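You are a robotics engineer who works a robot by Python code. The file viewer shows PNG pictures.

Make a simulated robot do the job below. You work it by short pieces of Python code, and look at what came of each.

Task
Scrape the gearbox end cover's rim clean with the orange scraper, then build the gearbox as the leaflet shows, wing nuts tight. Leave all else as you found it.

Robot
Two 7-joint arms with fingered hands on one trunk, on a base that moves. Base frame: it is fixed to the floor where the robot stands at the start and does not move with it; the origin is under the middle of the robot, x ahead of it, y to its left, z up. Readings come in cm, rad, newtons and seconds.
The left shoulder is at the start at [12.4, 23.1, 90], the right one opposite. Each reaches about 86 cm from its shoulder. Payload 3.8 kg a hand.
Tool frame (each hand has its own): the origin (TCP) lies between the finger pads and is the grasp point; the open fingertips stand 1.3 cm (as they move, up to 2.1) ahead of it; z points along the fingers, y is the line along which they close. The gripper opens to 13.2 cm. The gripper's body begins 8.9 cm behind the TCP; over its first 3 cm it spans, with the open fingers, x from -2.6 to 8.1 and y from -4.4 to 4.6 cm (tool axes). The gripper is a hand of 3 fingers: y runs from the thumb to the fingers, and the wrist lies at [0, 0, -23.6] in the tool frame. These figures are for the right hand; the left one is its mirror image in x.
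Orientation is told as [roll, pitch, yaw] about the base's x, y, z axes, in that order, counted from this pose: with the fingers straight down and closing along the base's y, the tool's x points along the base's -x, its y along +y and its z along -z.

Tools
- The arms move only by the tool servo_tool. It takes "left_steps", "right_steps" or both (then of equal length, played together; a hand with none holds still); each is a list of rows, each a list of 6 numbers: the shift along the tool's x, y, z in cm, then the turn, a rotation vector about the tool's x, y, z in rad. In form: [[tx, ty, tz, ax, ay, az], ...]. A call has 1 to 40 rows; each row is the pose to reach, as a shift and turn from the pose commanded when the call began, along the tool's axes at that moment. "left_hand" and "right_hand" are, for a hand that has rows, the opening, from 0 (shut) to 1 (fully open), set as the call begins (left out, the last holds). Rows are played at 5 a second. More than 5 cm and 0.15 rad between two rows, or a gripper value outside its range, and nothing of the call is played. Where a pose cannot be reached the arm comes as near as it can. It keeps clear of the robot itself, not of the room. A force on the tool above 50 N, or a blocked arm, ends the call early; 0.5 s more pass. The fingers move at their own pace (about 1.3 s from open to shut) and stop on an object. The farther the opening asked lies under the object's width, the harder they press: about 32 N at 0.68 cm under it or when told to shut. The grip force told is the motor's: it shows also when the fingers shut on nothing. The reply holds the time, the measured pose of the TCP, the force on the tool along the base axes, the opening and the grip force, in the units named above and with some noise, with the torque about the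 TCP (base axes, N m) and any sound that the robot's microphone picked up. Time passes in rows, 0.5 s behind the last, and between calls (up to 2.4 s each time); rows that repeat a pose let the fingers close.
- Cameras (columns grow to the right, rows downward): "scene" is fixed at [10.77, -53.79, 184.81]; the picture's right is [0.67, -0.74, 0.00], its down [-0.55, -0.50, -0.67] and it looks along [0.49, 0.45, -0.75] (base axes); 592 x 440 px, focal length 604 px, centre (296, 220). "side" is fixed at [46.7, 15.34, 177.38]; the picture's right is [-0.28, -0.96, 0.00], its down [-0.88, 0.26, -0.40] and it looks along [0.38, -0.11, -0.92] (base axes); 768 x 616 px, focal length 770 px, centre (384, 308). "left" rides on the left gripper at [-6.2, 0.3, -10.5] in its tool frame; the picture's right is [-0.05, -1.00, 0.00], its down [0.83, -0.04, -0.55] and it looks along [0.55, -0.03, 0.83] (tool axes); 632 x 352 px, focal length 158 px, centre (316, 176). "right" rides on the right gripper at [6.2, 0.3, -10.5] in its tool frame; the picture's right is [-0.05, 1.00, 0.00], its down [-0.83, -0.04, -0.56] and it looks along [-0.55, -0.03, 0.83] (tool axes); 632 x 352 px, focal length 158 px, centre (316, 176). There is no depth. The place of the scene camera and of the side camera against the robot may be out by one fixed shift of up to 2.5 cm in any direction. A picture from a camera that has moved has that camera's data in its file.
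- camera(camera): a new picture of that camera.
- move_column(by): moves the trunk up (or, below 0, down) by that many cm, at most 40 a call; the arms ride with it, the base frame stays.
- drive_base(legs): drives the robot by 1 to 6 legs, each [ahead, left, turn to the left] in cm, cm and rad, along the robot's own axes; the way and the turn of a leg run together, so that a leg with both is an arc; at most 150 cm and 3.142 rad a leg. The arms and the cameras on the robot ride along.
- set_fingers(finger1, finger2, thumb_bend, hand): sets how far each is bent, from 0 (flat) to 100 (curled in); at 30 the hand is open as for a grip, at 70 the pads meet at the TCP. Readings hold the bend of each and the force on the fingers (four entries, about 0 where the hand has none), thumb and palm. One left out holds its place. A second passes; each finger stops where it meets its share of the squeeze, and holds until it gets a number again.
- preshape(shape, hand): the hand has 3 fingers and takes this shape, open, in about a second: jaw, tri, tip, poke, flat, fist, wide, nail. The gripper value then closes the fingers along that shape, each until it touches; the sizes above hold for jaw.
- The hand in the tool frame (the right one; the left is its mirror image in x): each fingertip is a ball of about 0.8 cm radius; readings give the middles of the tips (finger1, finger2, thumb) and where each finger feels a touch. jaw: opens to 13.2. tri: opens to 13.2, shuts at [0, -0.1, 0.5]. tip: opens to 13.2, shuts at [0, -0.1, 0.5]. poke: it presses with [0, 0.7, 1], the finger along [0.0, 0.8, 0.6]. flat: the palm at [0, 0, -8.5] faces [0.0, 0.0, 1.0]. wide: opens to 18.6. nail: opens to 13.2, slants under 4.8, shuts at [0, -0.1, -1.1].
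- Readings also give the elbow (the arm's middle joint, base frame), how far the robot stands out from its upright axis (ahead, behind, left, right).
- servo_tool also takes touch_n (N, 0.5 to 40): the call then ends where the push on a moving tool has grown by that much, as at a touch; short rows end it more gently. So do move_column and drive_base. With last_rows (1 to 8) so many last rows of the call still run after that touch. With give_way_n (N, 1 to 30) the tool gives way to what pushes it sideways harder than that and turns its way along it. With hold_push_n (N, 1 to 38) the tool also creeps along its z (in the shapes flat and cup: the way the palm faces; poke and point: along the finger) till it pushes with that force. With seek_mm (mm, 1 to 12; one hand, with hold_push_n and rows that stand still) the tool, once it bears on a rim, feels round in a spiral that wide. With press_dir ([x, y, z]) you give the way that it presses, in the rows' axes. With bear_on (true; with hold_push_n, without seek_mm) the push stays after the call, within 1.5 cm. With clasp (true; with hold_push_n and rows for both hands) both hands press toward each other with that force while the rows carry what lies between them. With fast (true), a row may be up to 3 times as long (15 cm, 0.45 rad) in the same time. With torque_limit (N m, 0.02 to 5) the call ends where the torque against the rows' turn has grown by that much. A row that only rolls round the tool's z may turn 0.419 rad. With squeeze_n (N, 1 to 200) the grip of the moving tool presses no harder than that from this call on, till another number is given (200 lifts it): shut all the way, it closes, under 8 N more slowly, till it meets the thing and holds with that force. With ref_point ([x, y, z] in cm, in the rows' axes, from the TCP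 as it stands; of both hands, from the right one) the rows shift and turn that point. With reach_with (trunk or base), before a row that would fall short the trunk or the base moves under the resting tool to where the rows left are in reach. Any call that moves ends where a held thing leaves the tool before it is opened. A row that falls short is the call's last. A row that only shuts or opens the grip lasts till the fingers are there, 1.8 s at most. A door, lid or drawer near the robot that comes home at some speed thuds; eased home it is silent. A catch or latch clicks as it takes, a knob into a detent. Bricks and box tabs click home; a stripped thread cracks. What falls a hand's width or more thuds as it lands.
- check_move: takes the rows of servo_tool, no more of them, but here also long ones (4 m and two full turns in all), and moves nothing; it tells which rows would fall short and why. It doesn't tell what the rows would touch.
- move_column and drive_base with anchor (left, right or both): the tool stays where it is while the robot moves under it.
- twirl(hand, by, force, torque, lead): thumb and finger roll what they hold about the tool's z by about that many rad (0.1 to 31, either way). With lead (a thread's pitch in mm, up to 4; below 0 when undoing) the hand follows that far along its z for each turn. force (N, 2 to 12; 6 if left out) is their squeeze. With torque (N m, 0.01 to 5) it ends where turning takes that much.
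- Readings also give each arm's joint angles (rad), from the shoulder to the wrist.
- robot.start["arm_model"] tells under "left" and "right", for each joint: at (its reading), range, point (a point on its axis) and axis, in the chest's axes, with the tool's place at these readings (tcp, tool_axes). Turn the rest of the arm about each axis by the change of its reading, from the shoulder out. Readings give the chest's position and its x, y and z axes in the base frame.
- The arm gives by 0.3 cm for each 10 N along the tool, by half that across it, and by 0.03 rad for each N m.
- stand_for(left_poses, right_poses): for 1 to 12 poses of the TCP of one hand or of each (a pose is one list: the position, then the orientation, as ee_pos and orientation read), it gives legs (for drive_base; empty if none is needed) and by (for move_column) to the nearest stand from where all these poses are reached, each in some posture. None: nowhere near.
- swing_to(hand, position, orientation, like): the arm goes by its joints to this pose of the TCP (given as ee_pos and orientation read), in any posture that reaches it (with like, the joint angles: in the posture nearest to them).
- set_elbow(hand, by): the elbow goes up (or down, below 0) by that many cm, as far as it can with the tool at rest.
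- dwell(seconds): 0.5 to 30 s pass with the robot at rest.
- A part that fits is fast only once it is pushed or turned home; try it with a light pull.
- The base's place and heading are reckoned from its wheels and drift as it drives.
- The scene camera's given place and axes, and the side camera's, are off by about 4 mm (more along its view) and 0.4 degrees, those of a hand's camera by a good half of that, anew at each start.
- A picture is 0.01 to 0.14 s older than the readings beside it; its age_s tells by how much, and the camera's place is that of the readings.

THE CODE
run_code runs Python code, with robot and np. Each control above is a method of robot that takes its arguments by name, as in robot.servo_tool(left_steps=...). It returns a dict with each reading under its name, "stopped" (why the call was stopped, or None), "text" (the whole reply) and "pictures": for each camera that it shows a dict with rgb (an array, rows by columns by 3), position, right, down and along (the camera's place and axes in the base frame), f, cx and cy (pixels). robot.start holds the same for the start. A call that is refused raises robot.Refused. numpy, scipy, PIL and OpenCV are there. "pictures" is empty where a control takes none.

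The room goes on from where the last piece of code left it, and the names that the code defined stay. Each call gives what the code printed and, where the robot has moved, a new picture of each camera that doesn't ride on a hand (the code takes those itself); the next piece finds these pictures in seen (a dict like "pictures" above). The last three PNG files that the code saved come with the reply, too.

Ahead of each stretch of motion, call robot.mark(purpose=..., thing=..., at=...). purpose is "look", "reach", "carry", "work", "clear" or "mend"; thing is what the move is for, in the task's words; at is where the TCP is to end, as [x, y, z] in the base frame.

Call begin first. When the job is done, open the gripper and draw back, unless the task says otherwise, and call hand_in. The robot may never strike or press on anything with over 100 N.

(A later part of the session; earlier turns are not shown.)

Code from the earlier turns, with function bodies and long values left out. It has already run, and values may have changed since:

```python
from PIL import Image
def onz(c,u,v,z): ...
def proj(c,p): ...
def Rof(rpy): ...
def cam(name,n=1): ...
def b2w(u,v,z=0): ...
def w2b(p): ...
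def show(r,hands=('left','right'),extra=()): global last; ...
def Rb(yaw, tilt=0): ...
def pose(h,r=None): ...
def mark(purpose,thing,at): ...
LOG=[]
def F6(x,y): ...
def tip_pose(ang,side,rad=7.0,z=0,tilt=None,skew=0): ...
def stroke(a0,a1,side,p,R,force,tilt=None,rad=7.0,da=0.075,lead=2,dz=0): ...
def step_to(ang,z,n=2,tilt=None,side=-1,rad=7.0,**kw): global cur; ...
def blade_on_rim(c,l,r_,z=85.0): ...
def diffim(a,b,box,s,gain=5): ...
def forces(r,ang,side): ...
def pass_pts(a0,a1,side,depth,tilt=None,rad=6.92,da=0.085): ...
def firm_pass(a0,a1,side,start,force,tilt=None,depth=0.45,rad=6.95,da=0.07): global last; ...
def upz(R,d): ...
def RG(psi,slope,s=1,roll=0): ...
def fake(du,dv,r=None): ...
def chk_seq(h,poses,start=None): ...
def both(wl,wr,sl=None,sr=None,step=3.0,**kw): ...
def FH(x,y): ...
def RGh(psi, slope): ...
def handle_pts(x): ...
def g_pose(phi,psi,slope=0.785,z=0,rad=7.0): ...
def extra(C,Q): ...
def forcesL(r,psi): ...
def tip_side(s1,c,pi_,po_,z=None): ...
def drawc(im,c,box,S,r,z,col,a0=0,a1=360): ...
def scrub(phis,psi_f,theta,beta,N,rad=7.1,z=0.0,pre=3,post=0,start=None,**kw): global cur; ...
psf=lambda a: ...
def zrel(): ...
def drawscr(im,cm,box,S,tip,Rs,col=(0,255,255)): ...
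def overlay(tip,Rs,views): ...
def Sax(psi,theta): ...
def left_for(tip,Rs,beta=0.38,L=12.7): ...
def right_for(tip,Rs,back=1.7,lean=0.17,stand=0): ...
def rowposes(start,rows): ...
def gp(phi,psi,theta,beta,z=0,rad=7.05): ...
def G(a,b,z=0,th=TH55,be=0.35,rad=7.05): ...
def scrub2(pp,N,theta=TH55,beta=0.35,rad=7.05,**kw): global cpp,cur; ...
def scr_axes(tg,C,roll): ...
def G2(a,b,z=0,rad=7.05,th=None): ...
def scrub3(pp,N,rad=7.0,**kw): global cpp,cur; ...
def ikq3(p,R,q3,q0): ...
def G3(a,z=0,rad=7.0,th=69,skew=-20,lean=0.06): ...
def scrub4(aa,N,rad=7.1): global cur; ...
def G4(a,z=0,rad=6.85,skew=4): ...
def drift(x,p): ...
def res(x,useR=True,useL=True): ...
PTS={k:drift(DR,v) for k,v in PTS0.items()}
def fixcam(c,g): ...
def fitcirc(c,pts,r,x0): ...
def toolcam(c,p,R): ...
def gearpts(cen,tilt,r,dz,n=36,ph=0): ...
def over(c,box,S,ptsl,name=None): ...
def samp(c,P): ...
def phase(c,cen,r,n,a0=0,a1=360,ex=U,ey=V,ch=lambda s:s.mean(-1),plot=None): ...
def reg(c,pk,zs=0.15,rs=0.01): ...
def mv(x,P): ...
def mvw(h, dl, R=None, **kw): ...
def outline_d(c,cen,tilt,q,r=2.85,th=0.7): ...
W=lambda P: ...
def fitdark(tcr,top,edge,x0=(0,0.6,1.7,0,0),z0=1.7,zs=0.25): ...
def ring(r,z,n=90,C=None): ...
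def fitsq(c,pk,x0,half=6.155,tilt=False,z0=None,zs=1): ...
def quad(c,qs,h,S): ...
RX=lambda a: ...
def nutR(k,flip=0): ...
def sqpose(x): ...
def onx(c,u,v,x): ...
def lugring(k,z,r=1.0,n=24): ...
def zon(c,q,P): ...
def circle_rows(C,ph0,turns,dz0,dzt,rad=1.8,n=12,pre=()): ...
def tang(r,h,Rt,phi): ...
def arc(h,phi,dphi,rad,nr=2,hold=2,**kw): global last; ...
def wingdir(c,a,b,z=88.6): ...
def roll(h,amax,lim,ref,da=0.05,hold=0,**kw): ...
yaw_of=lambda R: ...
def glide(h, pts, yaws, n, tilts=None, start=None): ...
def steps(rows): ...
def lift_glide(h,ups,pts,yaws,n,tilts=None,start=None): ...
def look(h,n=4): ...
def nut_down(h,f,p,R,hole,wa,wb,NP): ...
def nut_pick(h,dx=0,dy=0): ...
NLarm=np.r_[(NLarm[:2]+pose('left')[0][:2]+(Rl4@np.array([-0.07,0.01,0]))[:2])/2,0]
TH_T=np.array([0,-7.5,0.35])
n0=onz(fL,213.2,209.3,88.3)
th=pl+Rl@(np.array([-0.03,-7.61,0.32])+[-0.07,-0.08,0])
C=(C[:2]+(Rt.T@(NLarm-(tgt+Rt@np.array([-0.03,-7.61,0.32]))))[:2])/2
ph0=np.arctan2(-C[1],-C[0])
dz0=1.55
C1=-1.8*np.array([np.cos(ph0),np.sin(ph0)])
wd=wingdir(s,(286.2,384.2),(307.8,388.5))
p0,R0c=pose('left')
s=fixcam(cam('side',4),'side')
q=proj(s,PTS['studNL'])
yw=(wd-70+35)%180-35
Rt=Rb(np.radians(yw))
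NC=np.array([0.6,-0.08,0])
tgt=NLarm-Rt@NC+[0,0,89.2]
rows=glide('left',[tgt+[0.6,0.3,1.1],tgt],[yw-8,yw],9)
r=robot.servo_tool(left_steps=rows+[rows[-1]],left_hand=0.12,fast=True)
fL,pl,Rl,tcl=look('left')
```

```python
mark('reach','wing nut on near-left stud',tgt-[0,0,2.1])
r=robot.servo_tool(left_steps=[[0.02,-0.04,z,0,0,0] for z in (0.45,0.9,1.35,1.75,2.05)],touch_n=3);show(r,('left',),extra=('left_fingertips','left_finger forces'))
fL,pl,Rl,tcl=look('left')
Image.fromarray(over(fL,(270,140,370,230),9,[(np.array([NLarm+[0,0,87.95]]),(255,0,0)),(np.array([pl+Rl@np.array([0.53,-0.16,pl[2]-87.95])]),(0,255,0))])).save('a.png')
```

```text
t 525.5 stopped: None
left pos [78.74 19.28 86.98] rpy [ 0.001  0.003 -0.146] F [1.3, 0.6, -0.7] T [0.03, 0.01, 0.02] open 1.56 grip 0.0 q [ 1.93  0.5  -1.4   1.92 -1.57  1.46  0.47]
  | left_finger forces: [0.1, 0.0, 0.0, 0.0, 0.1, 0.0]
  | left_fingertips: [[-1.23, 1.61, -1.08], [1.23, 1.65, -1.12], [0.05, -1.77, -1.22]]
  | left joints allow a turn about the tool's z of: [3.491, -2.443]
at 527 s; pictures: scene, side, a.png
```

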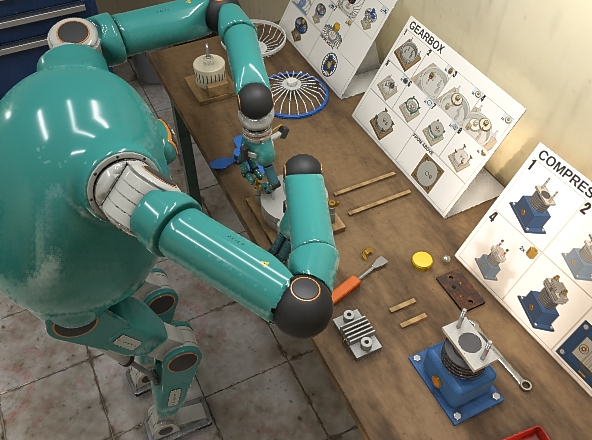

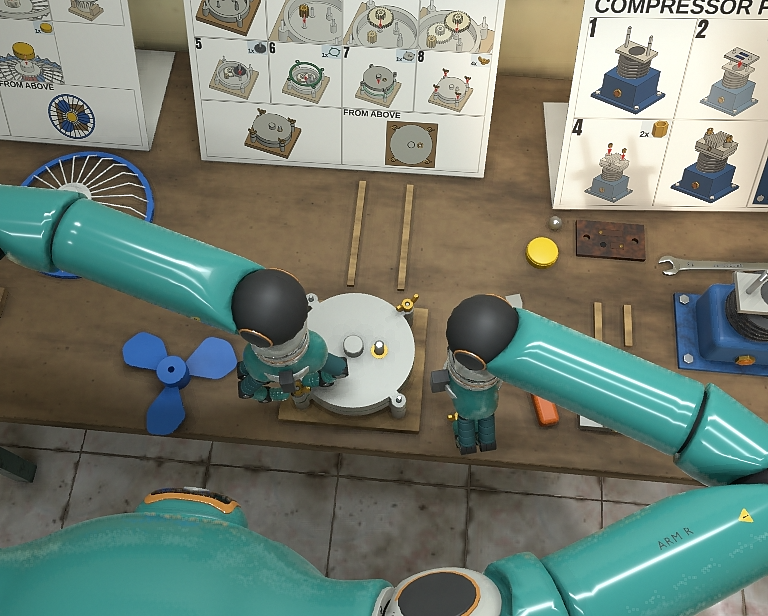

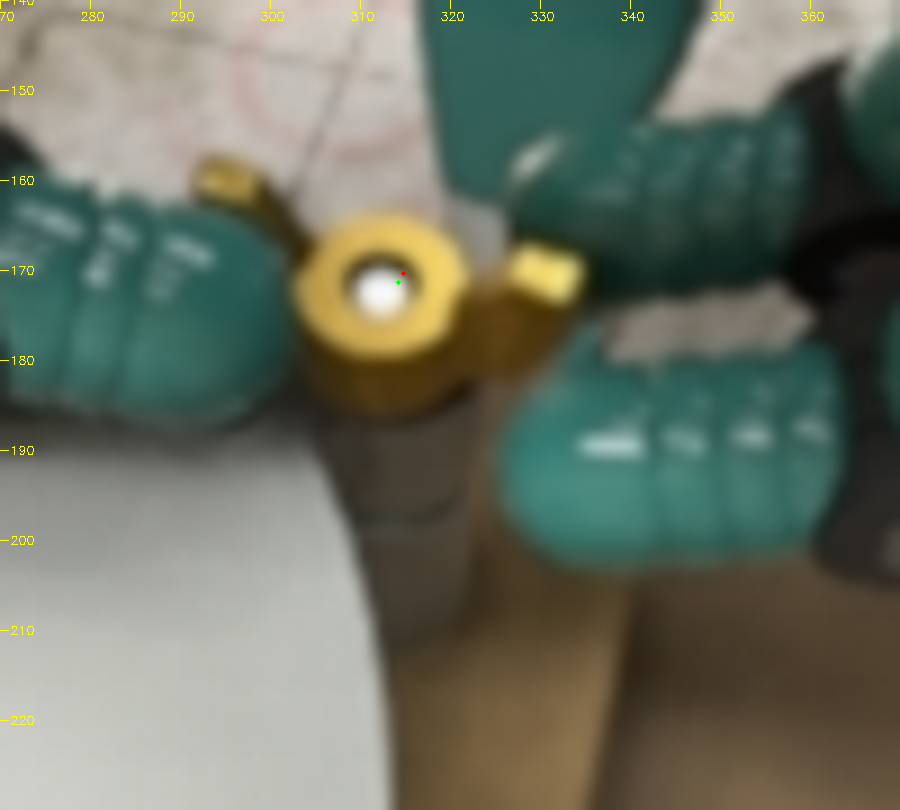

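```python
mark('work','wing nut on near-left stud',pose('left')[0])
r=roll('left',2.8,0.47,(0.58,-0.18,0),da=0.07)
fL,pl,Rl,tcl=look('left')
Image.fromarray(over(fL,(270,140,370,230),9,[(np.array([pl+Rl@np.array([0.53,-0.16,pl[2]-87.95])]),(0,255,0))])).save('a.png')
```

```text
t 528.5 stopped: stopped in row 5 (left hand): the torque grew by the amount asked; the commanded pose is now the measured one
left pos [78.6  19.05 87.32] rpy [ 0.005  0.001 -0.363] F [0.5, 0.4, 0.6] T [0.04, -0.02, 0.16] open 1.57 grip 0.1 q [ 1.94  0.5  -1.41  1.91 -1.56  1.45  0.25]
  | left_finger forces: [0.1, 0.0, 0.1, 0.0, 0.1, 0.0]
  | left_fingertips: [[-1.23, 1.61, -1.08], [1.23, 1.65, -1.12], [-0.01, -1.67, -1.12]]
  | left joints allow a turn about the tool's z of: [3.142, -2.618]
  | stopped in row 5 (left hand): the torque grew by the amount asked; the commanded pose is now the measured one
  turned 12.4
at 529 s; pictures: scene, side, a.png
```

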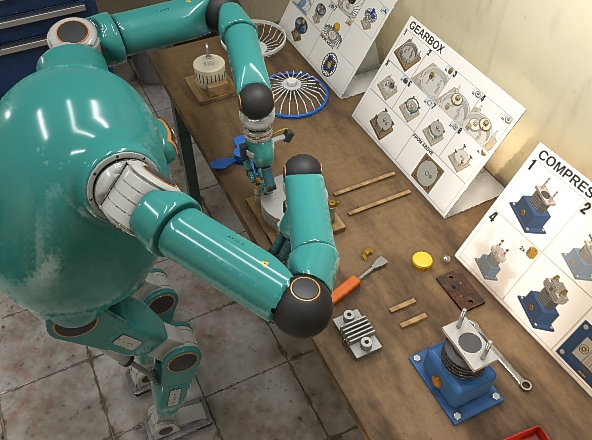

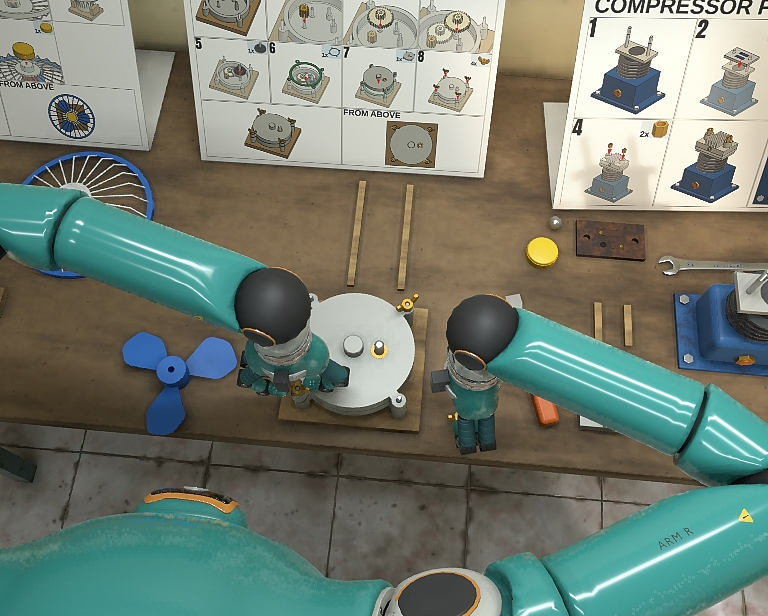

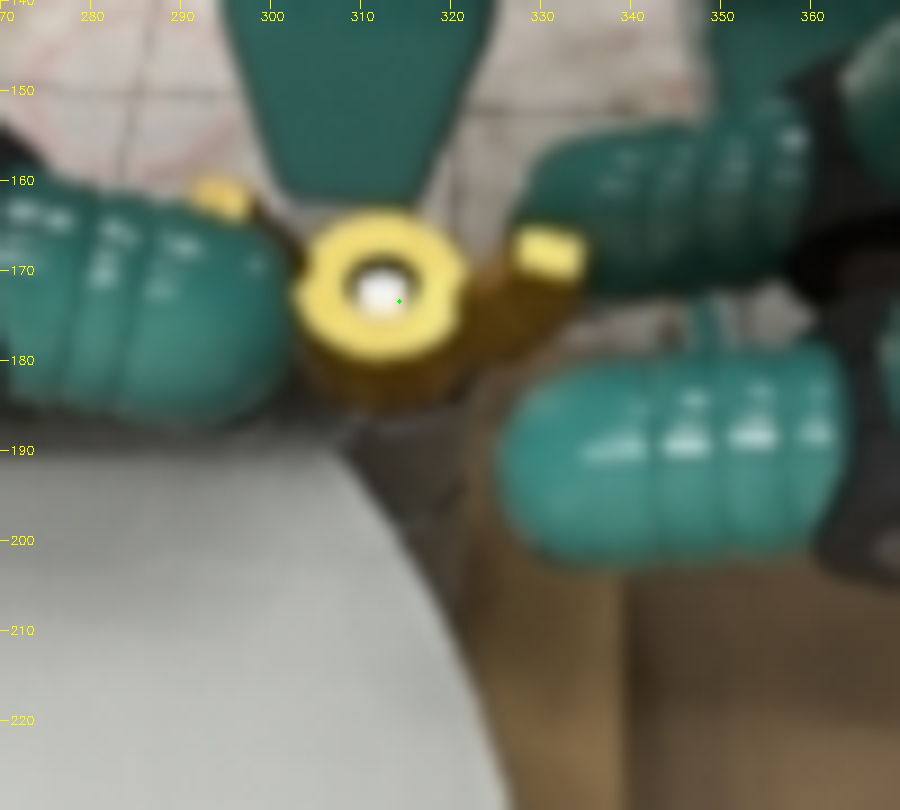

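```python
r=roll('left',1.0,0.4,(0.58,-0.18,0),da=0.05,hold=2)
fL,pl,Rl,tcl=look('left')
Image.fromarray(over(fL,(270,140,370,230),9,[(np.array([pl+Rl@np.array([0.53,-0.16,pl[2]-87.95])]),(0,255,0))])).save('a.png')
```

```text
t 529.3 stopped: stopped in row 2 (left hand): the torque grew by the amount asked; the commanded pose is now the measured one
left pos [78.61 19.05 87.32] rpy [ 0.004  0.003 -0.356] F [-0.4, 0.8, 0.2] T [0.03, 0.03, 0.15] open 1.57 grip 0.0 q [ 1.94  0.5  -1.41  1.91 -1.56  1.45  0.26]
  | left_finger forces: [0.0, 0.0, 0.0, 0.0, 0.0, 0.0]
  | left_fingertips: [[-1.23, 1.61, -1.08], [1.23, 1.65, -1.12], [-0.01, -1.67, -1.12]]
  | left joints allow a turn about the tool's z of: [3.142, -2.618]
  | stopped in row 2 (left hand): the torque grew by the amount asked; the commanded pose is now the measured one
  turned -0.4
at 529 s; pictures: scene, side, a.png
```

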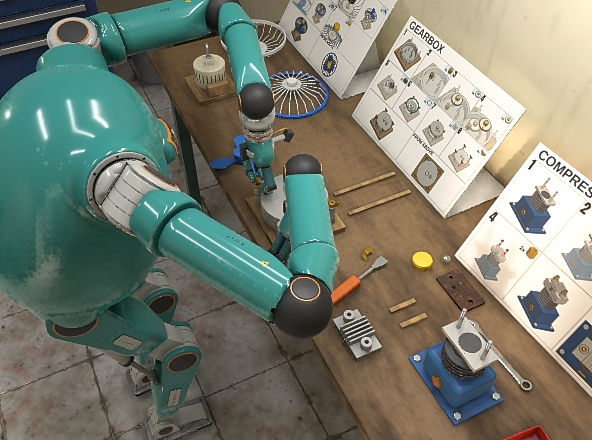

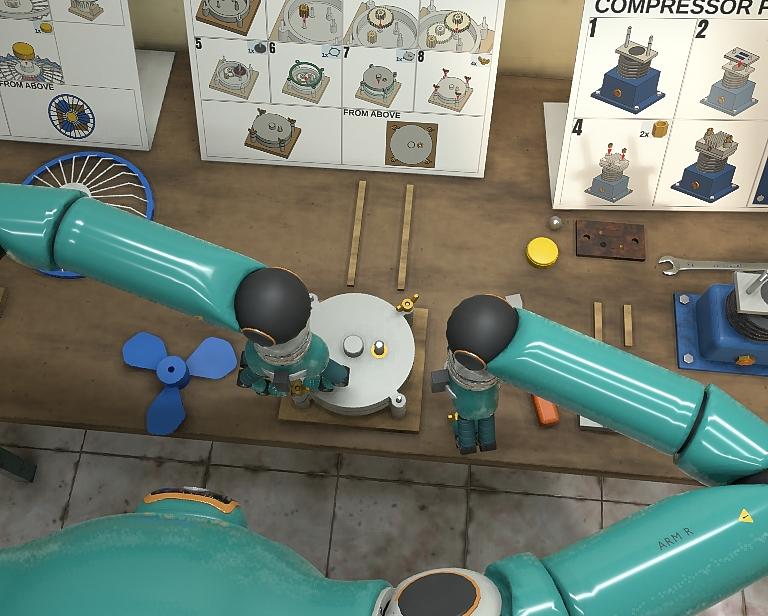

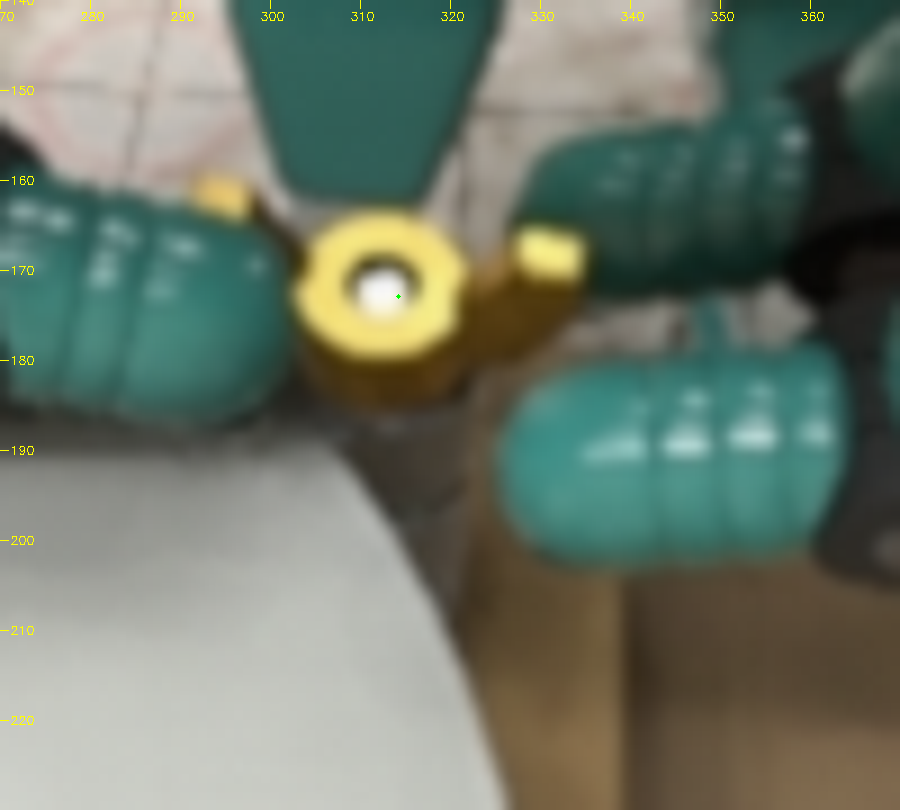

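```python
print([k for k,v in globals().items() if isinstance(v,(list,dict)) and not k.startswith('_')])
print(r['text'])
s=fixcam(cam('side',6),'side')
Image.fromarray(over(s,(230,270,440,440),5,[])).save('a.png')
Image.fromarray(over(fL,(120,40,520,340),3,[])).save('b.png')
Image.fromarray(over(s,(415,35,495,115),12,[])).save('c.png')
```

```text
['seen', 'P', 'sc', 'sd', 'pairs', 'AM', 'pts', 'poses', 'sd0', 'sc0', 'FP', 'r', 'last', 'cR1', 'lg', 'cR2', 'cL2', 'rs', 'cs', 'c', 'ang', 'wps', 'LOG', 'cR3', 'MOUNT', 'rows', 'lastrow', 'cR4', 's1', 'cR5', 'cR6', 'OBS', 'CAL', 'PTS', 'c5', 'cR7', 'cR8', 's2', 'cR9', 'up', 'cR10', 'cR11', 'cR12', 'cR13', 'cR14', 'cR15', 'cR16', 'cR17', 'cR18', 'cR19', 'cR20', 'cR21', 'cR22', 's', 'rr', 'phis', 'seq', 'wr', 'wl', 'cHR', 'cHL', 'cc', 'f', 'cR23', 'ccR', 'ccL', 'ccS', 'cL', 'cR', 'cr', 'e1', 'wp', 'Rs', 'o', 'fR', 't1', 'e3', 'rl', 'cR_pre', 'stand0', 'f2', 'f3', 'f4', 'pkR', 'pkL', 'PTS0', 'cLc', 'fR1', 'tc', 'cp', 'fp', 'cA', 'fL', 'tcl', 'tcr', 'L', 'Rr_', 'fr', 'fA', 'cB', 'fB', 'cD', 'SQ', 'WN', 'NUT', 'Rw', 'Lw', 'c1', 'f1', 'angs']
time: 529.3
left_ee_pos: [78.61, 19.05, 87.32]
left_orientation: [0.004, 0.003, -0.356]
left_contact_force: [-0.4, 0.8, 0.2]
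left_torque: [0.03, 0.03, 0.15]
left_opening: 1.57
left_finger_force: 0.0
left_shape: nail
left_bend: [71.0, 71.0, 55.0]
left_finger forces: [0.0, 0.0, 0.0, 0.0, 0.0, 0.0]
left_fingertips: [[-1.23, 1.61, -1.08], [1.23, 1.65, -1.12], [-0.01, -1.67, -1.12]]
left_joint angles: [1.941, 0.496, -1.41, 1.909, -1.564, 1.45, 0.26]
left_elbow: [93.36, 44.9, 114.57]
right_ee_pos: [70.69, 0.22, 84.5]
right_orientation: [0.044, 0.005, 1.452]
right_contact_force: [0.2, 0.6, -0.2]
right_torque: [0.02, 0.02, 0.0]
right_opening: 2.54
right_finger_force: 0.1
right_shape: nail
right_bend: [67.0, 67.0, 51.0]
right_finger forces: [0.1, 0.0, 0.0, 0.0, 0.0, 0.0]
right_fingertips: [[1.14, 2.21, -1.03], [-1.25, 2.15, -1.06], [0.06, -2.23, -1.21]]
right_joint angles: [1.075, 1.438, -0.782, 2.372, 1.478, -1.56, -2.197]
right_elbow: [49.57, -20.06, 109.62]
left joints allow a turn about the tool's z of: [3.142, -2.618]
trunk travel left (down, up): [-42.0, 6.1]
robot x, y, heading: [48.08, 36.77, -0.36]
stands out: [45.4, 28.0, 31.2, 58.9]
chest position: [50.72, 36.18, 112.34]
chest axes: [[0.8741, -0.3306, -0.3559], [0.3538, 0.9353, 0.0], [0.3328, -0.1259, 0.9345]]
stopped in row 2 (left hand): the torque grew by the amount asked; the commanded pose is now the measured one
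at 529 s; pictures: a.png, b.png, c.png
```

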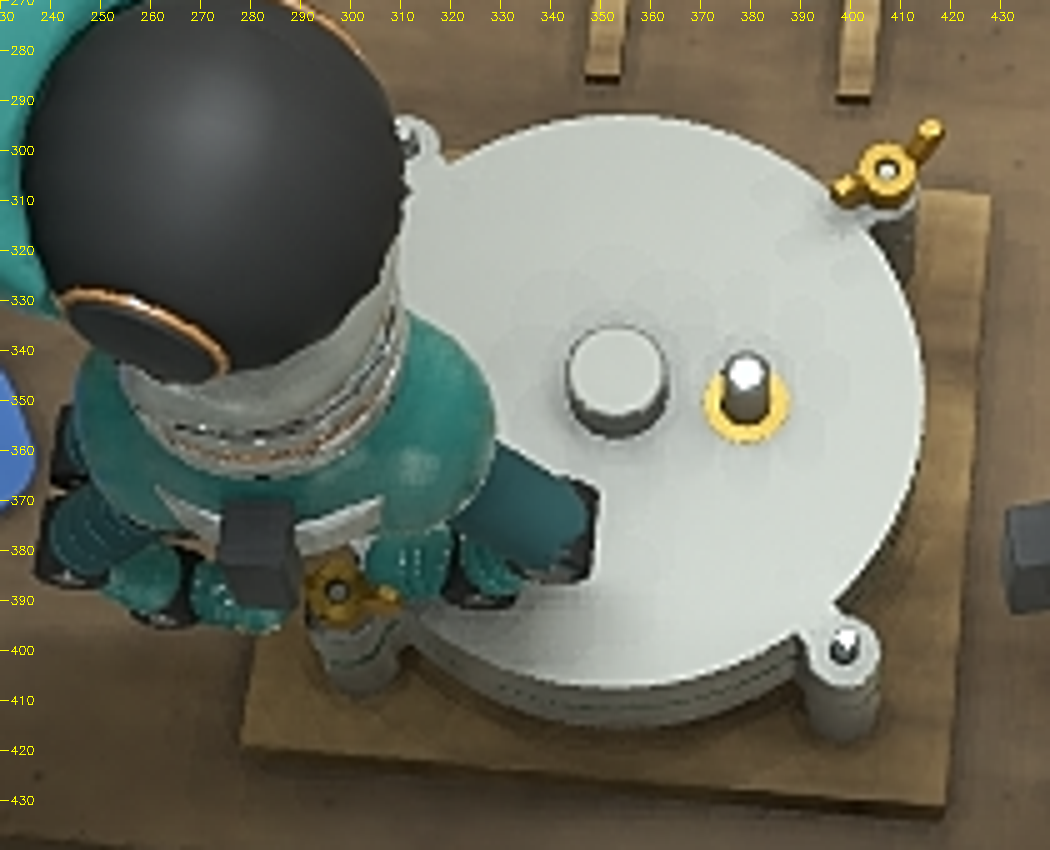

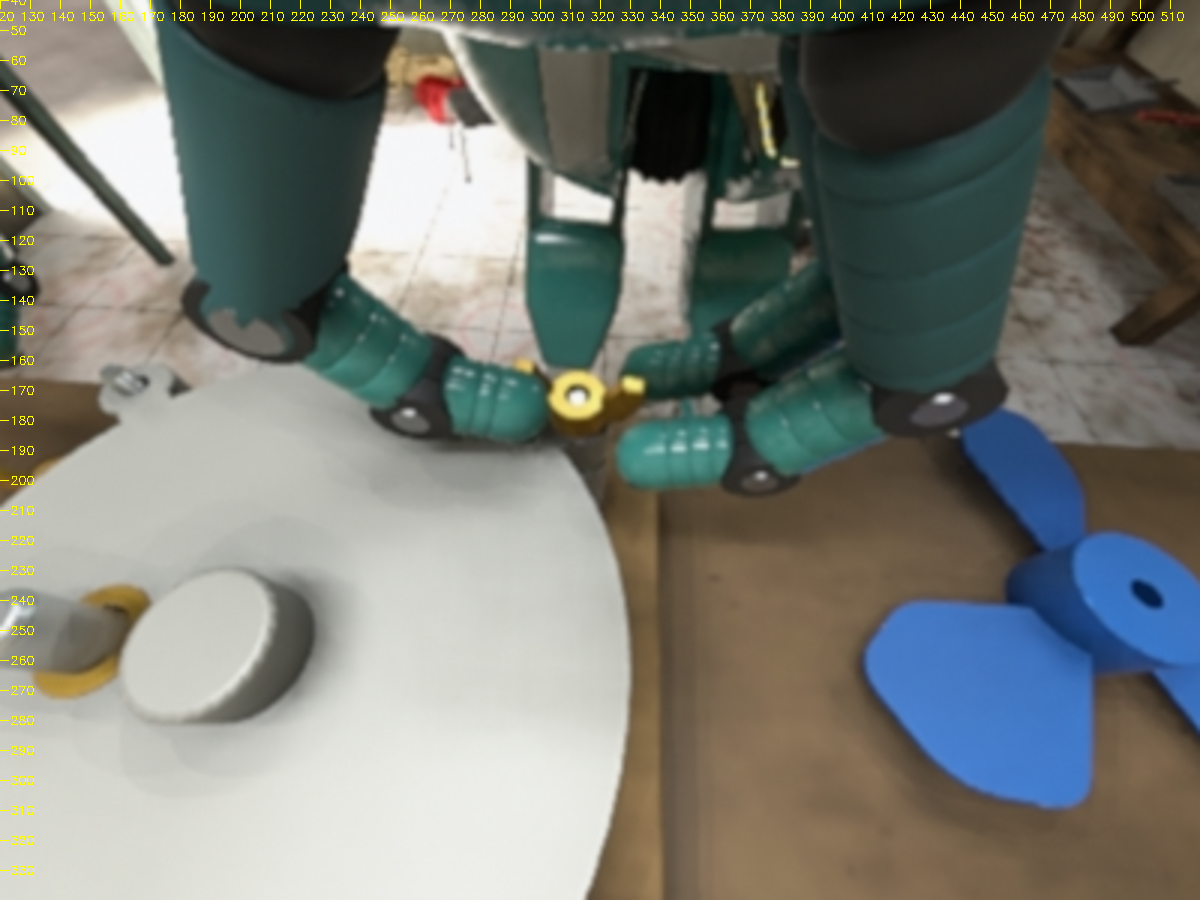

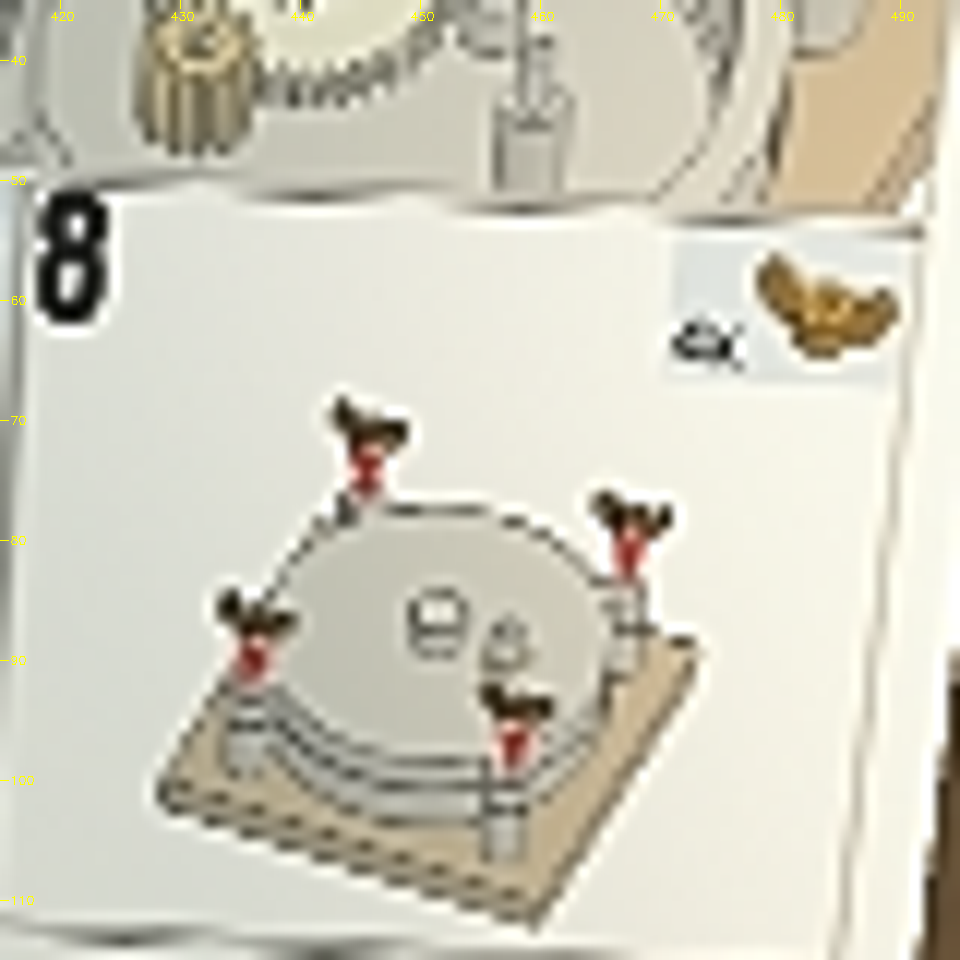

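```python
r=roll('left',0.024,None,(0.58,-0.18,0),da=0.012,hold=4)
print([l for l in r['text'].split('\n') if 'mean' in l])
fL,pl,Rl,tcl=look('left')
Image.fromarray(over(fL,(270,140,370,230),9,[(np.array([pl+Rl@np.array([0.53,-0.16,pl[2]-87.95])]),(0,255,0))])).save('a.png')
print(len(LOG),LOG[-3:] if isinstance(LOG,list) else list(LOG)[-3:])
```

```text
95],
        [161, 133,  98]],

       [[112,  92,  64],
        [113,  92,  65],
        [114,  93,  66],
        ...,
        [159, 131,  95],
        [161, 133,  97],
        [163, 135,  99]],

       ...,

       [[ 62,  48,  35],
        [ 61,  48,  34],
        [ 61,  48,  34],
        ...,
        [118, 114, 101],
        [131, 126, 113],
        [136, 132, 119]],

       [[ 64,  49,  35],
        [ 64,  49,  35],
        [ 64,  50,  35],
        ...,
        [128, 123, 110],
        [134, 129, 115],
        [143, 138, 124]],

       [[ 63,  49,  34],
        [ 63,  49,  34],
        [ 64,  50,  35],
        ...,
        [129, 124, 109],
        [135, 131, 117],
        [144, 140, 125]]], shape=(352, 632, 3), dtype=uint8), 'tag': '', 'hand': 'left', 'r': {'stopped': 'stopped in row 2 (left hand): the torque grew by the amount asked; the commanded pose is now the measured one', 'text': "time: 529.3\nleft_ee_pos: [78.61, 19.05, 87.32]\nleft_orientation: [0.004, 0.003, -0.356]\nleft_contact_force: [-0.4, 0.8, 0.2]\nleft_torque: [0.03, 0.03, 0.15]\nleft_opening: 1.57\nleft_finger_force: 0.0\nleft_shape: nail\nleft_bend: [71.0, 71.0, 55.0]\nleft_finger forces: [0.0, 0.0, 0.0, 0.0, 0.0, 0.0]\nleft_fingertips: [[-1.23, 1.61, -1.08], [1.23, 1.65, -1.12], [-0.01, -1.67, -1.12]]\nleft_joint angles: [1.941, 0.496, -1.41, 1.909, -1.564, 1.45, 0.26]\nleft_elbow: [93.36, 44.9, 114.57]\nright_ee_pos: [70.69, 0.22, 84.5]\nright_orientation: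 [0.044, 0.005, 1.452]\nright_contact_force: [0.2, 0.6, -0.2]\nright_torque: [0.02, 0.02, 0.0]\nright_opening: 2.54\nright_finger_force: 0.1\nright_shape: nail\nright_bend: [67.0, 67.0, 51.0]\nright_finger forces: [0.1, 0.0, 0.0, 0.0, 0.0, 0.0]\nright_fingertips: [[1.14, 2.21, -1.03], [-1.25, 2.15, -1.06], [0.06, -2.23, -1.21]]\nright_joint angles: [1.075, 1.438, -0.782, 2.372, 1.478, -1.56, -2.197]\nright_elbow: [49.57, -20.06, 109.62]\nleft joints allow a turn about the tool's z of: [3.142, -2.618]\ntrunk travel left (down, up): [-42.0, 6.1]\nrobot x, y, heading: [48.08, 36.77, -0.36]\nstands out: [45.4, 28.0, 31.2, 58.9]\nchest position: [50.72, 36.18, 112.34]\nchest axes: [[0.8741, -0.3306, -0.3559], [0.3538, 0.9353, 0.0], [0.3328, -0.1259, 0.9345]]\nstopped in row 2 (left hand): the torque grew by the amount asked; the commanded pose is now the measured one", 'time': 529.3, 'left_ee_pos': [78.61, 19.05, 87.32], 'left_orientation': [0.004, 0.003, -0.356], 'left_contact_force': [-0.4, 0.8, 0.2], 'left_torque': [0.03, 0.03, 0.15], 'left_opening': 1.57, 'left_finger_force': 0.0, 'left_shape': 'nail', 'left_bend': [71.0, 71.0, 55.0], 'left_finger forces': [0.0, 0.0, 0.0, 0.0, 0.0, 0.0], 'left_fingertips': [[-1.23, 1.61, -1.08], [1.23, 1.65, -1.12], [-0.01, -1.67, -1.12]], 'left_joint angles': [1.941, 0.496, -1.41, 1.909, -1.564, 1.45, 0.26], 'left_elbow': [93.36, 44.9, 114.57], 'right_ee_pos': [70.69, 0.22, 84.5], 'right_orientation': [0.044, 0.005, 1.452], 'right_contact_force': [0.2, 0.6, -0.2], 'right_torque': [0.02, 0.02, 0.0], 'right_opening': 2.54, 'right_finger_force': 0.1, 'right_shape': 'nail', 'right_bend': [67.0, 67.0, 51.0], 'right_finger forces': [0.1, 0.0, 0.0, 0.0, 0.0, 0.0], 'right_fingertips': [[1.14, 2.21, -1.03], [-1.25, 2.15, -1.06], [0.06, -2.23, -1.21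]], 'right_joint angles': [1.075, 1.438, -0.782, 2.372, 1.478, -1.56, -2.197], 'right_elbow': [49.57, -20.06, 109.62], "left joints allow a turn about the tool's z of": [3.142, -2.618], 'trunk travel left (down, up)': [-42.0, 6.1], 'robot x, y, heading': [48.08, 36.77, -0.36], 'stands out': [45.4, 28.0, 31.2, 58.9], 'chest position': [50.72, 36.18, 112.34], 'chest axes': [[0.8741, -0.3306, -0.3559], [0.3538, 0.9353, 0.0], [0.3328, -0.1259, 0.9345]], 'stopped in row 2 (left hand)': 'the torque grew by the amount asked; the commanded pose is now the measured one'}}, {'position': array([84.71, 16.88, 97.57]), 'right': array([-0.32, -0.95, -0.01]), 'down': array([-0.79,  0.27,  0.56]), 'along': array([-0.53,  0.19, -0.83]), 'f': 157.7, 'cx': 316.0, 'cy': 176.0, 'age_s': 0.017, 'rgb': array([[[107,  87,  63],
        [108,  87,  63],
        [107,  87,  63],
        ...,
        [164, 137,  99],
        [164, 137,  99],
        [163, 136,  99]],

       [[108,  88,  63],
        [108,  87,  62],
        [107,  87,  63],
        ...,
        [163, 137,  98],
        [163, 136,  98],
        [162, 135,  97]],

       [[109,  89,  63],
        [109,  89,  64],
        [109,  89,  64],
        ...,
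        [163, 136,  98],
        [161, 135,  97],
        [162, 135,  97]],

       ...,

       [[ 57,  45,  31],
        [ 57,  45,  31],
        [ 58,  45,  32],
        ...,
        [122, 110,  96],
        [110, 102,  93],
        [ 94,  90,  86]],

       [[ 56,  44,  30],
        [ 58,  45,  32],
        [ 58,  45,  31],
        ...,
        [ 81,  81,  82],
        [ 74,  76,  79],
        [ 70,  74,  81]],

       [[ 56,  44,  31],
        [ 57,  44,  31],
        [ 58,  45,  31],
        ...,
        [ 53,  64,  76],
        [ 54,  66,  79],
        [ 57,  70,  84]]], shape=(352, 632, 3), dtype=uint8), 'tag': '', 'hand': 'left', 'r': {'stopped': None, 'text': "time: 530.6\nleft_ee_pos: [78.8, 19.18, 87.14]\nleft_orientation: [0.005, 0.0, -0.382]\nleft_contact_force: [-3.1, 0.9, -0.5]\nleft_mean force: [-2.1, 0.94, -0.23]\nleft_torque: [0.0, 0.03, 0.6]\nleft_opening: 1.57\nleft_finger_force: 0.0\nleft_shape: nail\nleft_bend: [71.0, 71.0, 55.0]\nleft_finger forces: [0.0, 0.0, 0.0, 0.1, 0.1, 0.1]\nleft_fingertips: [[-1.23, 1.61, -1.08], [1.23, 1.65, -1.12], [-0.01, -1.67, -1.12]]\nleft_joint angles: [1.941, 0.494, -1.41, 1.906, -1.564, 1.452, 0.232]\nleft_elbow: [93.21, 44.4, 114.52]\nright_ee_pos: [70.68, 0.23, 84.5]\nright_orientation: [0.044, 0.005, 1.452]\nright_contact_force: [-0.1, -0.8, 0.9]\nright_mean force: [0.24, 0.1, -0.14]\nright_torque: [0.03, 0.01, -0.03]\nright_opening: 2.54\nright_finger_force: 0.1\nright_shape: nail\nright_bend: [67.0, 67.0, 51.0]\nright_finger forces: [0.1, 0.0, 0.1, 0.1, 0.1, 0.1]\nright_fingertips: [[1.14, 2.21, -1.03], [-1.25, 2.15, -1.06], [0.06, -2.23, -1.21]]\nright_joint angles: [1.075, 1.438, -0.782, 2.372, 1.478, -1.56, -2.197]\nright_elbow: [49.57, -20.06, 109.62]\nleft joints allow a turn about the tool's z of: [3.142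, -2.793]\ntrunk travel left (down, up): [-42.0, 6.1]\nrobot x, y, heading: [48.08, 36.77, -0.36]\nstands out: [45.4, 28.0, 31.2, 58.9]\nchest position: [50.7, 36.19, 112.34]\nchest axes: [[0.8742, -0.3307, -0.3557], [0.3538, 0.9353, 0.0], [0.3327, -0.1258, 0.9346]]", 'time': 530.6, 'left_ee_pos': [78.8, 19.18, 87.14], 'left_orientation': [0.005, 0.0, -0.382], 'left_contact_force': [-3.1, 0.9, -0.5], 'left_mean force': [-2.1, 0.94, -0.23], 'left_torque': [0.0, 0.03, 0.6], 'left_opening': 1.57, 'left_finger_force': 0.0, 'left_shape': 'nail', 'left_bend': [71.0, 71.0, 55.0], 'left_finger forces': [0.0, 0.0, 0.0, 0.1, 0.1, 0.1], 'left_fingertips': [[-1.23, 1.61, -1.08], [1.23, 1.65, -1.12], [-0.01, -1.67, -1.12]], 'left_joint angles': [1.941, 0.494, -1.41, 1.906, -1.564, 1.452, 0.232], 'left_elbow': [93.21, 44.4, 114.52], 'right_ee_pos': [70.68, 0.23, 84.5], 'right_orientation': [0.044, 0.005, 1.452], 'right_contact_force': [-0.1, -0.8, 0.9], 'right_mean force': [0.24, 0.1, -0.14], 'right_torque': [0.03, 0.01, -0.03], 'right_opening': 2.54, 'right_finger_force': 0.1, 'right_shape': 'nail', 'right_bend': [67.0, 67.0, 51.0], 'right_finger forces': [0.1, 0.0, 0.1, 0.1, 0.1, 0.1], 'right_fingertips': [[1.14, 2.21, -1.03], [-1.25, 2.15, -1.06], [0.06, -2.23, -1.21]], 'right_joint angles': [1.075, 1.438, -0.782, 2.372, 1.478, -1.56, -2.197], 'right_elbow': [49.57, -20.06, 109.62], "left joints allow a turn about the tool's z of": [3.142, -2.793], 'trunk travel left (down, up)': [-42.0, 6.1], 'robot x, y, heading': [48.08, 36.77, -0.36], 'stands out': [45.4, 28.0, 31.2, 58.9], 'chest position': [50.7, 36.19, 112.34], 'chest axes': [[0.8742, -0.3307, -0.3557], [0.3538, 0.9353, 0.0], [0.3327, -0.1258, 0.9346]]}}]
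at 531 s; pictures: scene, side, a.png
```

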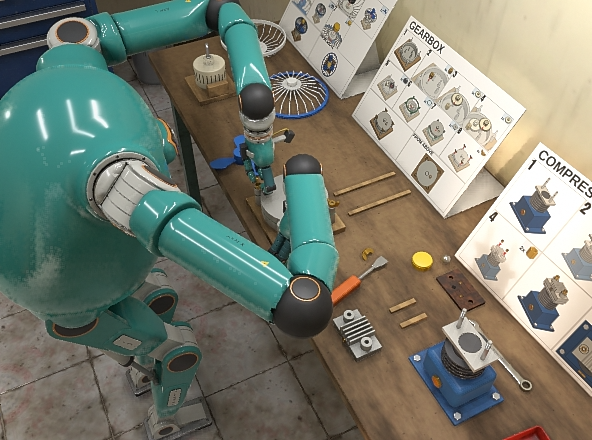

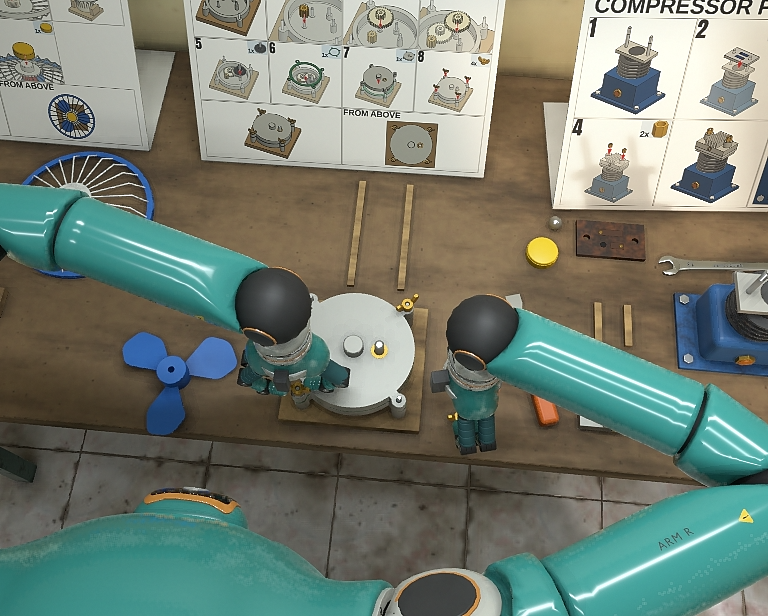

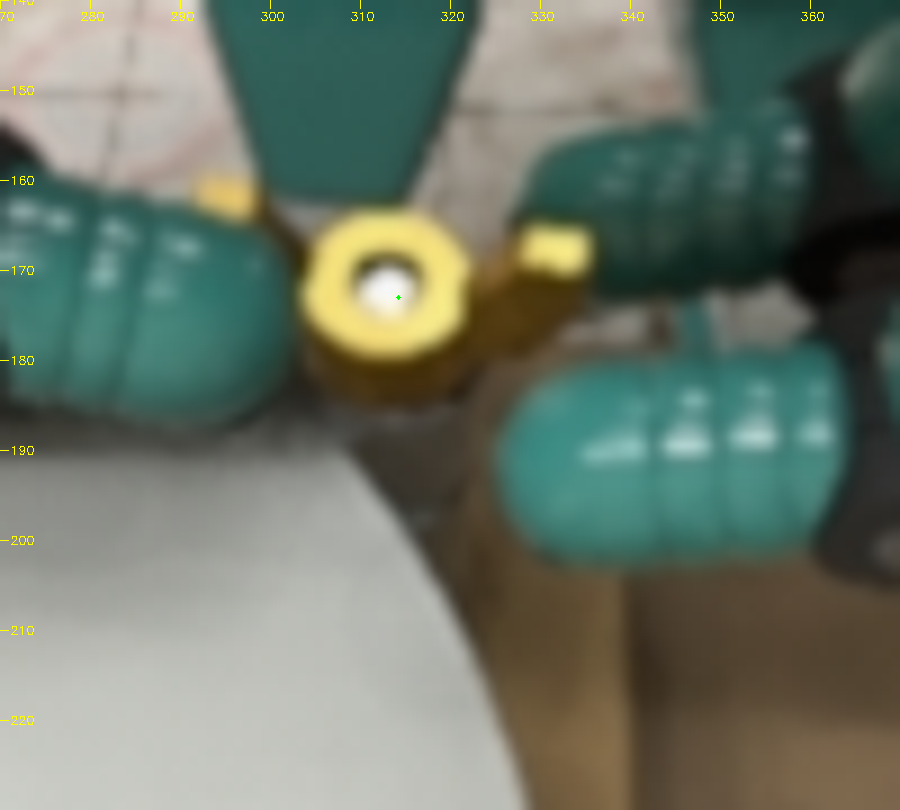

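```python
seen_t=set()
for L_ in LOG:
    rr_=L_.get('r') or {}
    t_=rr_.get('time')
    if t_ and 395<t_<480 and t_ not in seen_t and L_['hand']=='right':
        seen_t.add(t_)
        print(t_,np.round(w2b(rr_['right_ee_pos']),2),round(yaw_of(Rof(rr_['right_orientation'])),1),'T',rr_['right_torque'],'F',rr_['right_contact_force'],'op',rr_['right_opening'],(rr_['stopped'] or '')[:70])
```

```text
396.9 [78.18 33.41 87.06] -235.1 T [0.0, 0.02, 0.03] F [0.4, 0.3, 0.2] op 0.54 stopped in row 10 (right hand): the force on the tool changed by as mu
400.9 [78.3  33.64 86.83] -179.2 T [-0.02, 0.03, 0.01] F [2.1, 1.8, 1.9] op 0.52 
405.0 [78.39 27.85 90.16] -178.8 T [0.04, 0.01, 0.02] F [0.0, -0.8, -0.8] op 13.14 
414.8 [78.39 27.93 89.07] -178.5 T [0.01, 0.01, 0.13] F [-1.5, 2.1, -0.2] op 13.13 
423.9 [77.96 27.92 88.79] -177.7 T [-0.1, 0.29, 0.68] F [-6.9, 3.4, -2.2] op 13.14 
426.1 [78.83 27.74 88.61] -177.2 T [-0.25, -0.3, 0.35] F [-7.8, 4.4, -2.2] op 13.18 
432.4 [79.24 24.65 88.67] -178.9 T [0.02, 0.0, -0.03] F [0.2, -1.1, 0.1] op 13.03 
437.7 [78.78 33.45 89.06] -24.1 T [-0.02, -0.02, -0.02] F [0.4, -0.5, -0.7] op 1.55 
439.3 [78.77 33.45 87.11] -24.2 T [0.0, 0.0, 0.03] F [0.1, 0.6, 0.5] op 1.56 
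445.7 [78.4  32.87 87.2 ] -78.0 T [0.01, 0.0, 0.3] F [0.4, 2.2, -2.5] op 1.48 
467.5 [77.95 33.04 86.98] -127.9 T [-0.04, 0.04, 0.05] F [0.0, 0.2, -1.6] op 1.47 stopped in row 13 (right hand): the torque grew by the amount asked; t
478.2 [66.   25.67 84.37] -255.6 T [0.01, -0.01, -0.01] F [0.5, 0.6, -0.6] op 2.54
at 531 s; pictures: none, as the robot has not moved
```

```python
tgt=b2w(57,66,103)
rows=lift_glide('left',[0.05,0.8,1.9,3.3],[b2w(63.5,51,95.5),tgt],[5,20],12)
for i in range(len(rows)): rows[i][5]-=0.09*(1 if i<4 else max(0,1-(i-3)/5))
print(steps(rows))
mark('clear','wing nut on near-left stud',tgt)
r=robot.servo_tool(left_steps=rows);show(r)
s=fixcam(cam('side',6),'side')
Image.fromarray(over(s,(270,270,440,440),6,[])).save('a.png')
fR,pr,Rr,tcr=look('right')
Image.fromarray(over(fR,(280,160,360,240),10,[])).save('b.png')
```

```text
(2.7, 0.09)
t 534.8 stopped: None
left pos [ 76.93  40.93 103.07] rpy [ 0.     0.006 -0.027] F [-0.2, 0.2, 0.7] T [-0.03, 0.03, 0.0] open 1.54 grip 0.0 q [ 1.68  0.89 -0.5   2.51 -1.02  2.    0.84]
right pos [70.71  0.24 84.49] rpy [0.044 0.005 1.452] F [0.1, 0.3, -0.3] T [0.04, -0.01, -0.04] open 2.54 grip 0.1 q [ 1.07  1.44 -0.78  2.37  1.48 -1.56 -2.2 ]
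  | left joints allow a turn about the tool's z of: [3.84, -2.269]
at 535 s; pictures: scene, side, a.png, b.png
```

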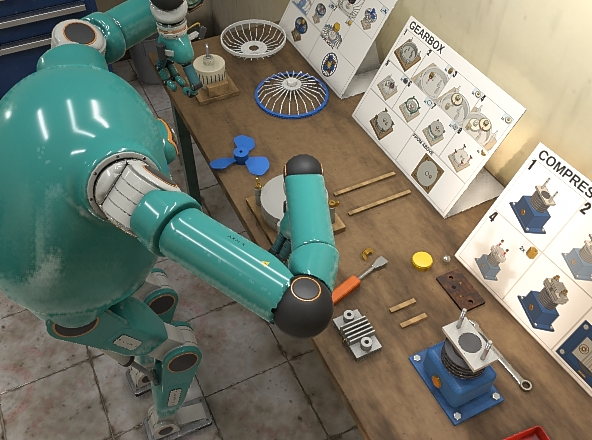

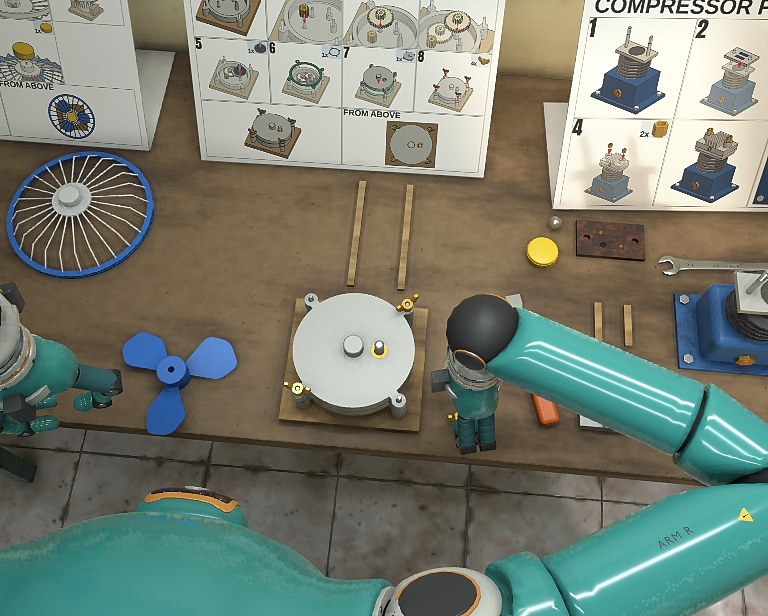

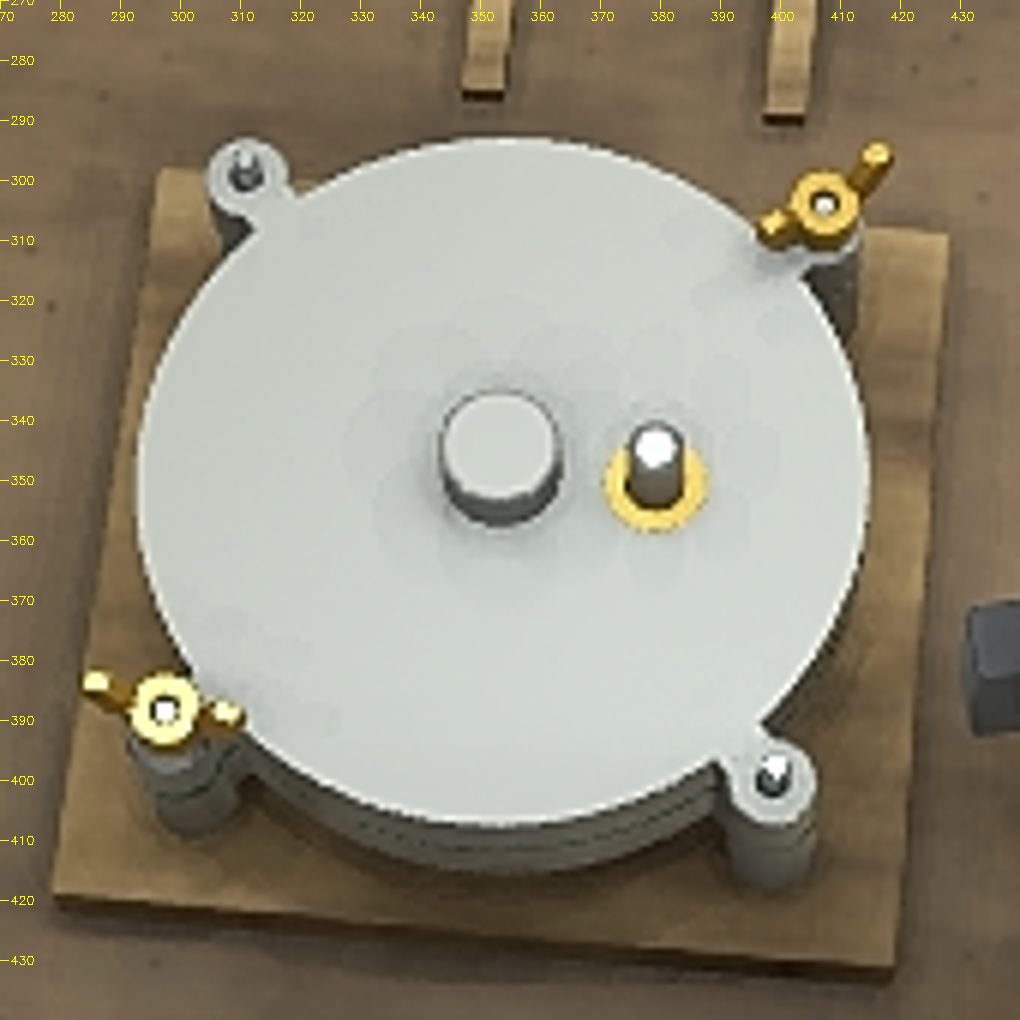

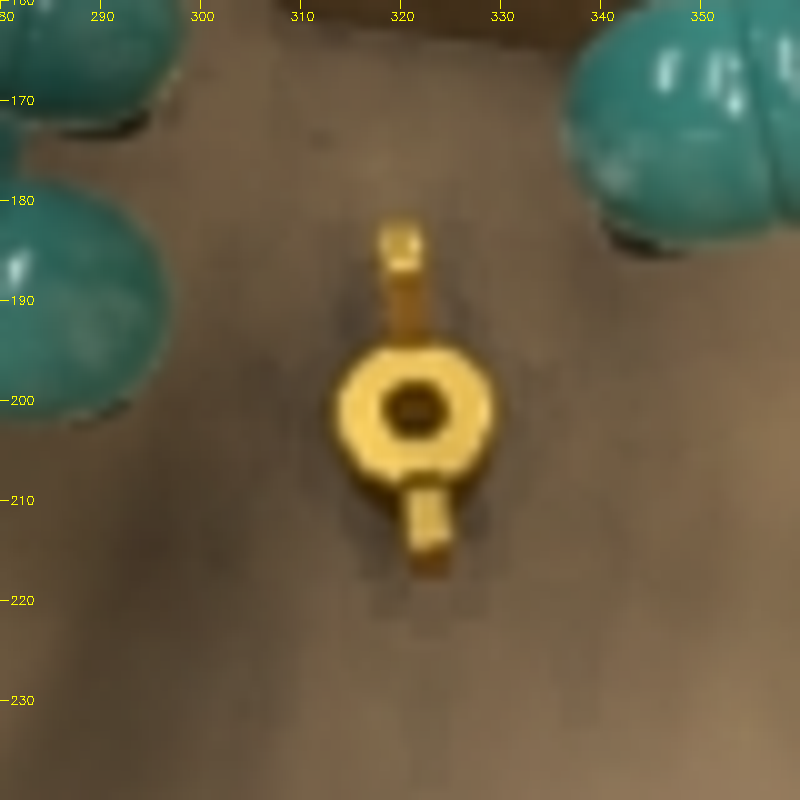

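```python
mark('reach','wing nut',[71.0,0.5,80.0])
r=nut_down('right',fR,pr,Rr,(321.5,201.0),(320.2,184.5),(322.8,211.8),np.array([0.17,0.3,-1.42]))
fR,pr,Rr,tcr=look('right')
Image.fromarray(over(fR,(280,140,360,220),10,[(np.array([pr+Rr@np.array([0.17,0.3,-1.42])]),(255,0,0))])).save('b.png')
```

```text
nut [66.05 25.56 81.21] wing dir -255.25689027678357 yaw -255.69398765579245
t 537.8 stopped: stopped in row 12 (right hand): the force on the tool changed by as much as was asked; the commanded pose now lies on the row's line, as far along as the tool got
right pos [71.3   0.15 79.76] rpy [ 0.039 -0.001  1.461] F [0.3, -0.3, 1.5] T [0.01, -0.03, 0.02] open 2.58 grip 0.1 q [ 1.    1.38 -0.85  2.32  1.34 -1.5  -2.23]
  | right_bend: [67.0, 67.0, 51.0]
  | right_finger forces: [0.0, 0.1, 0.0, 0.0, 1.1, 0.0]
  | right_fingertips: [[1.18, 2.21, -1.1], [-1.25, 2.15, -1.06], [0.06, -2.23, -1.21]]
  | right joints allow a turn about the tool's z of: [5.411, -0.698]
  | stopped in row 12 (right hand): the force on the tool changed by as much as was asked; the commanded pose now lies on the row's line, as far along as the tool got
  bench [66.47 25.8  79.76] rows 12
at 538 s; pictures: scene, side, b.png
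```

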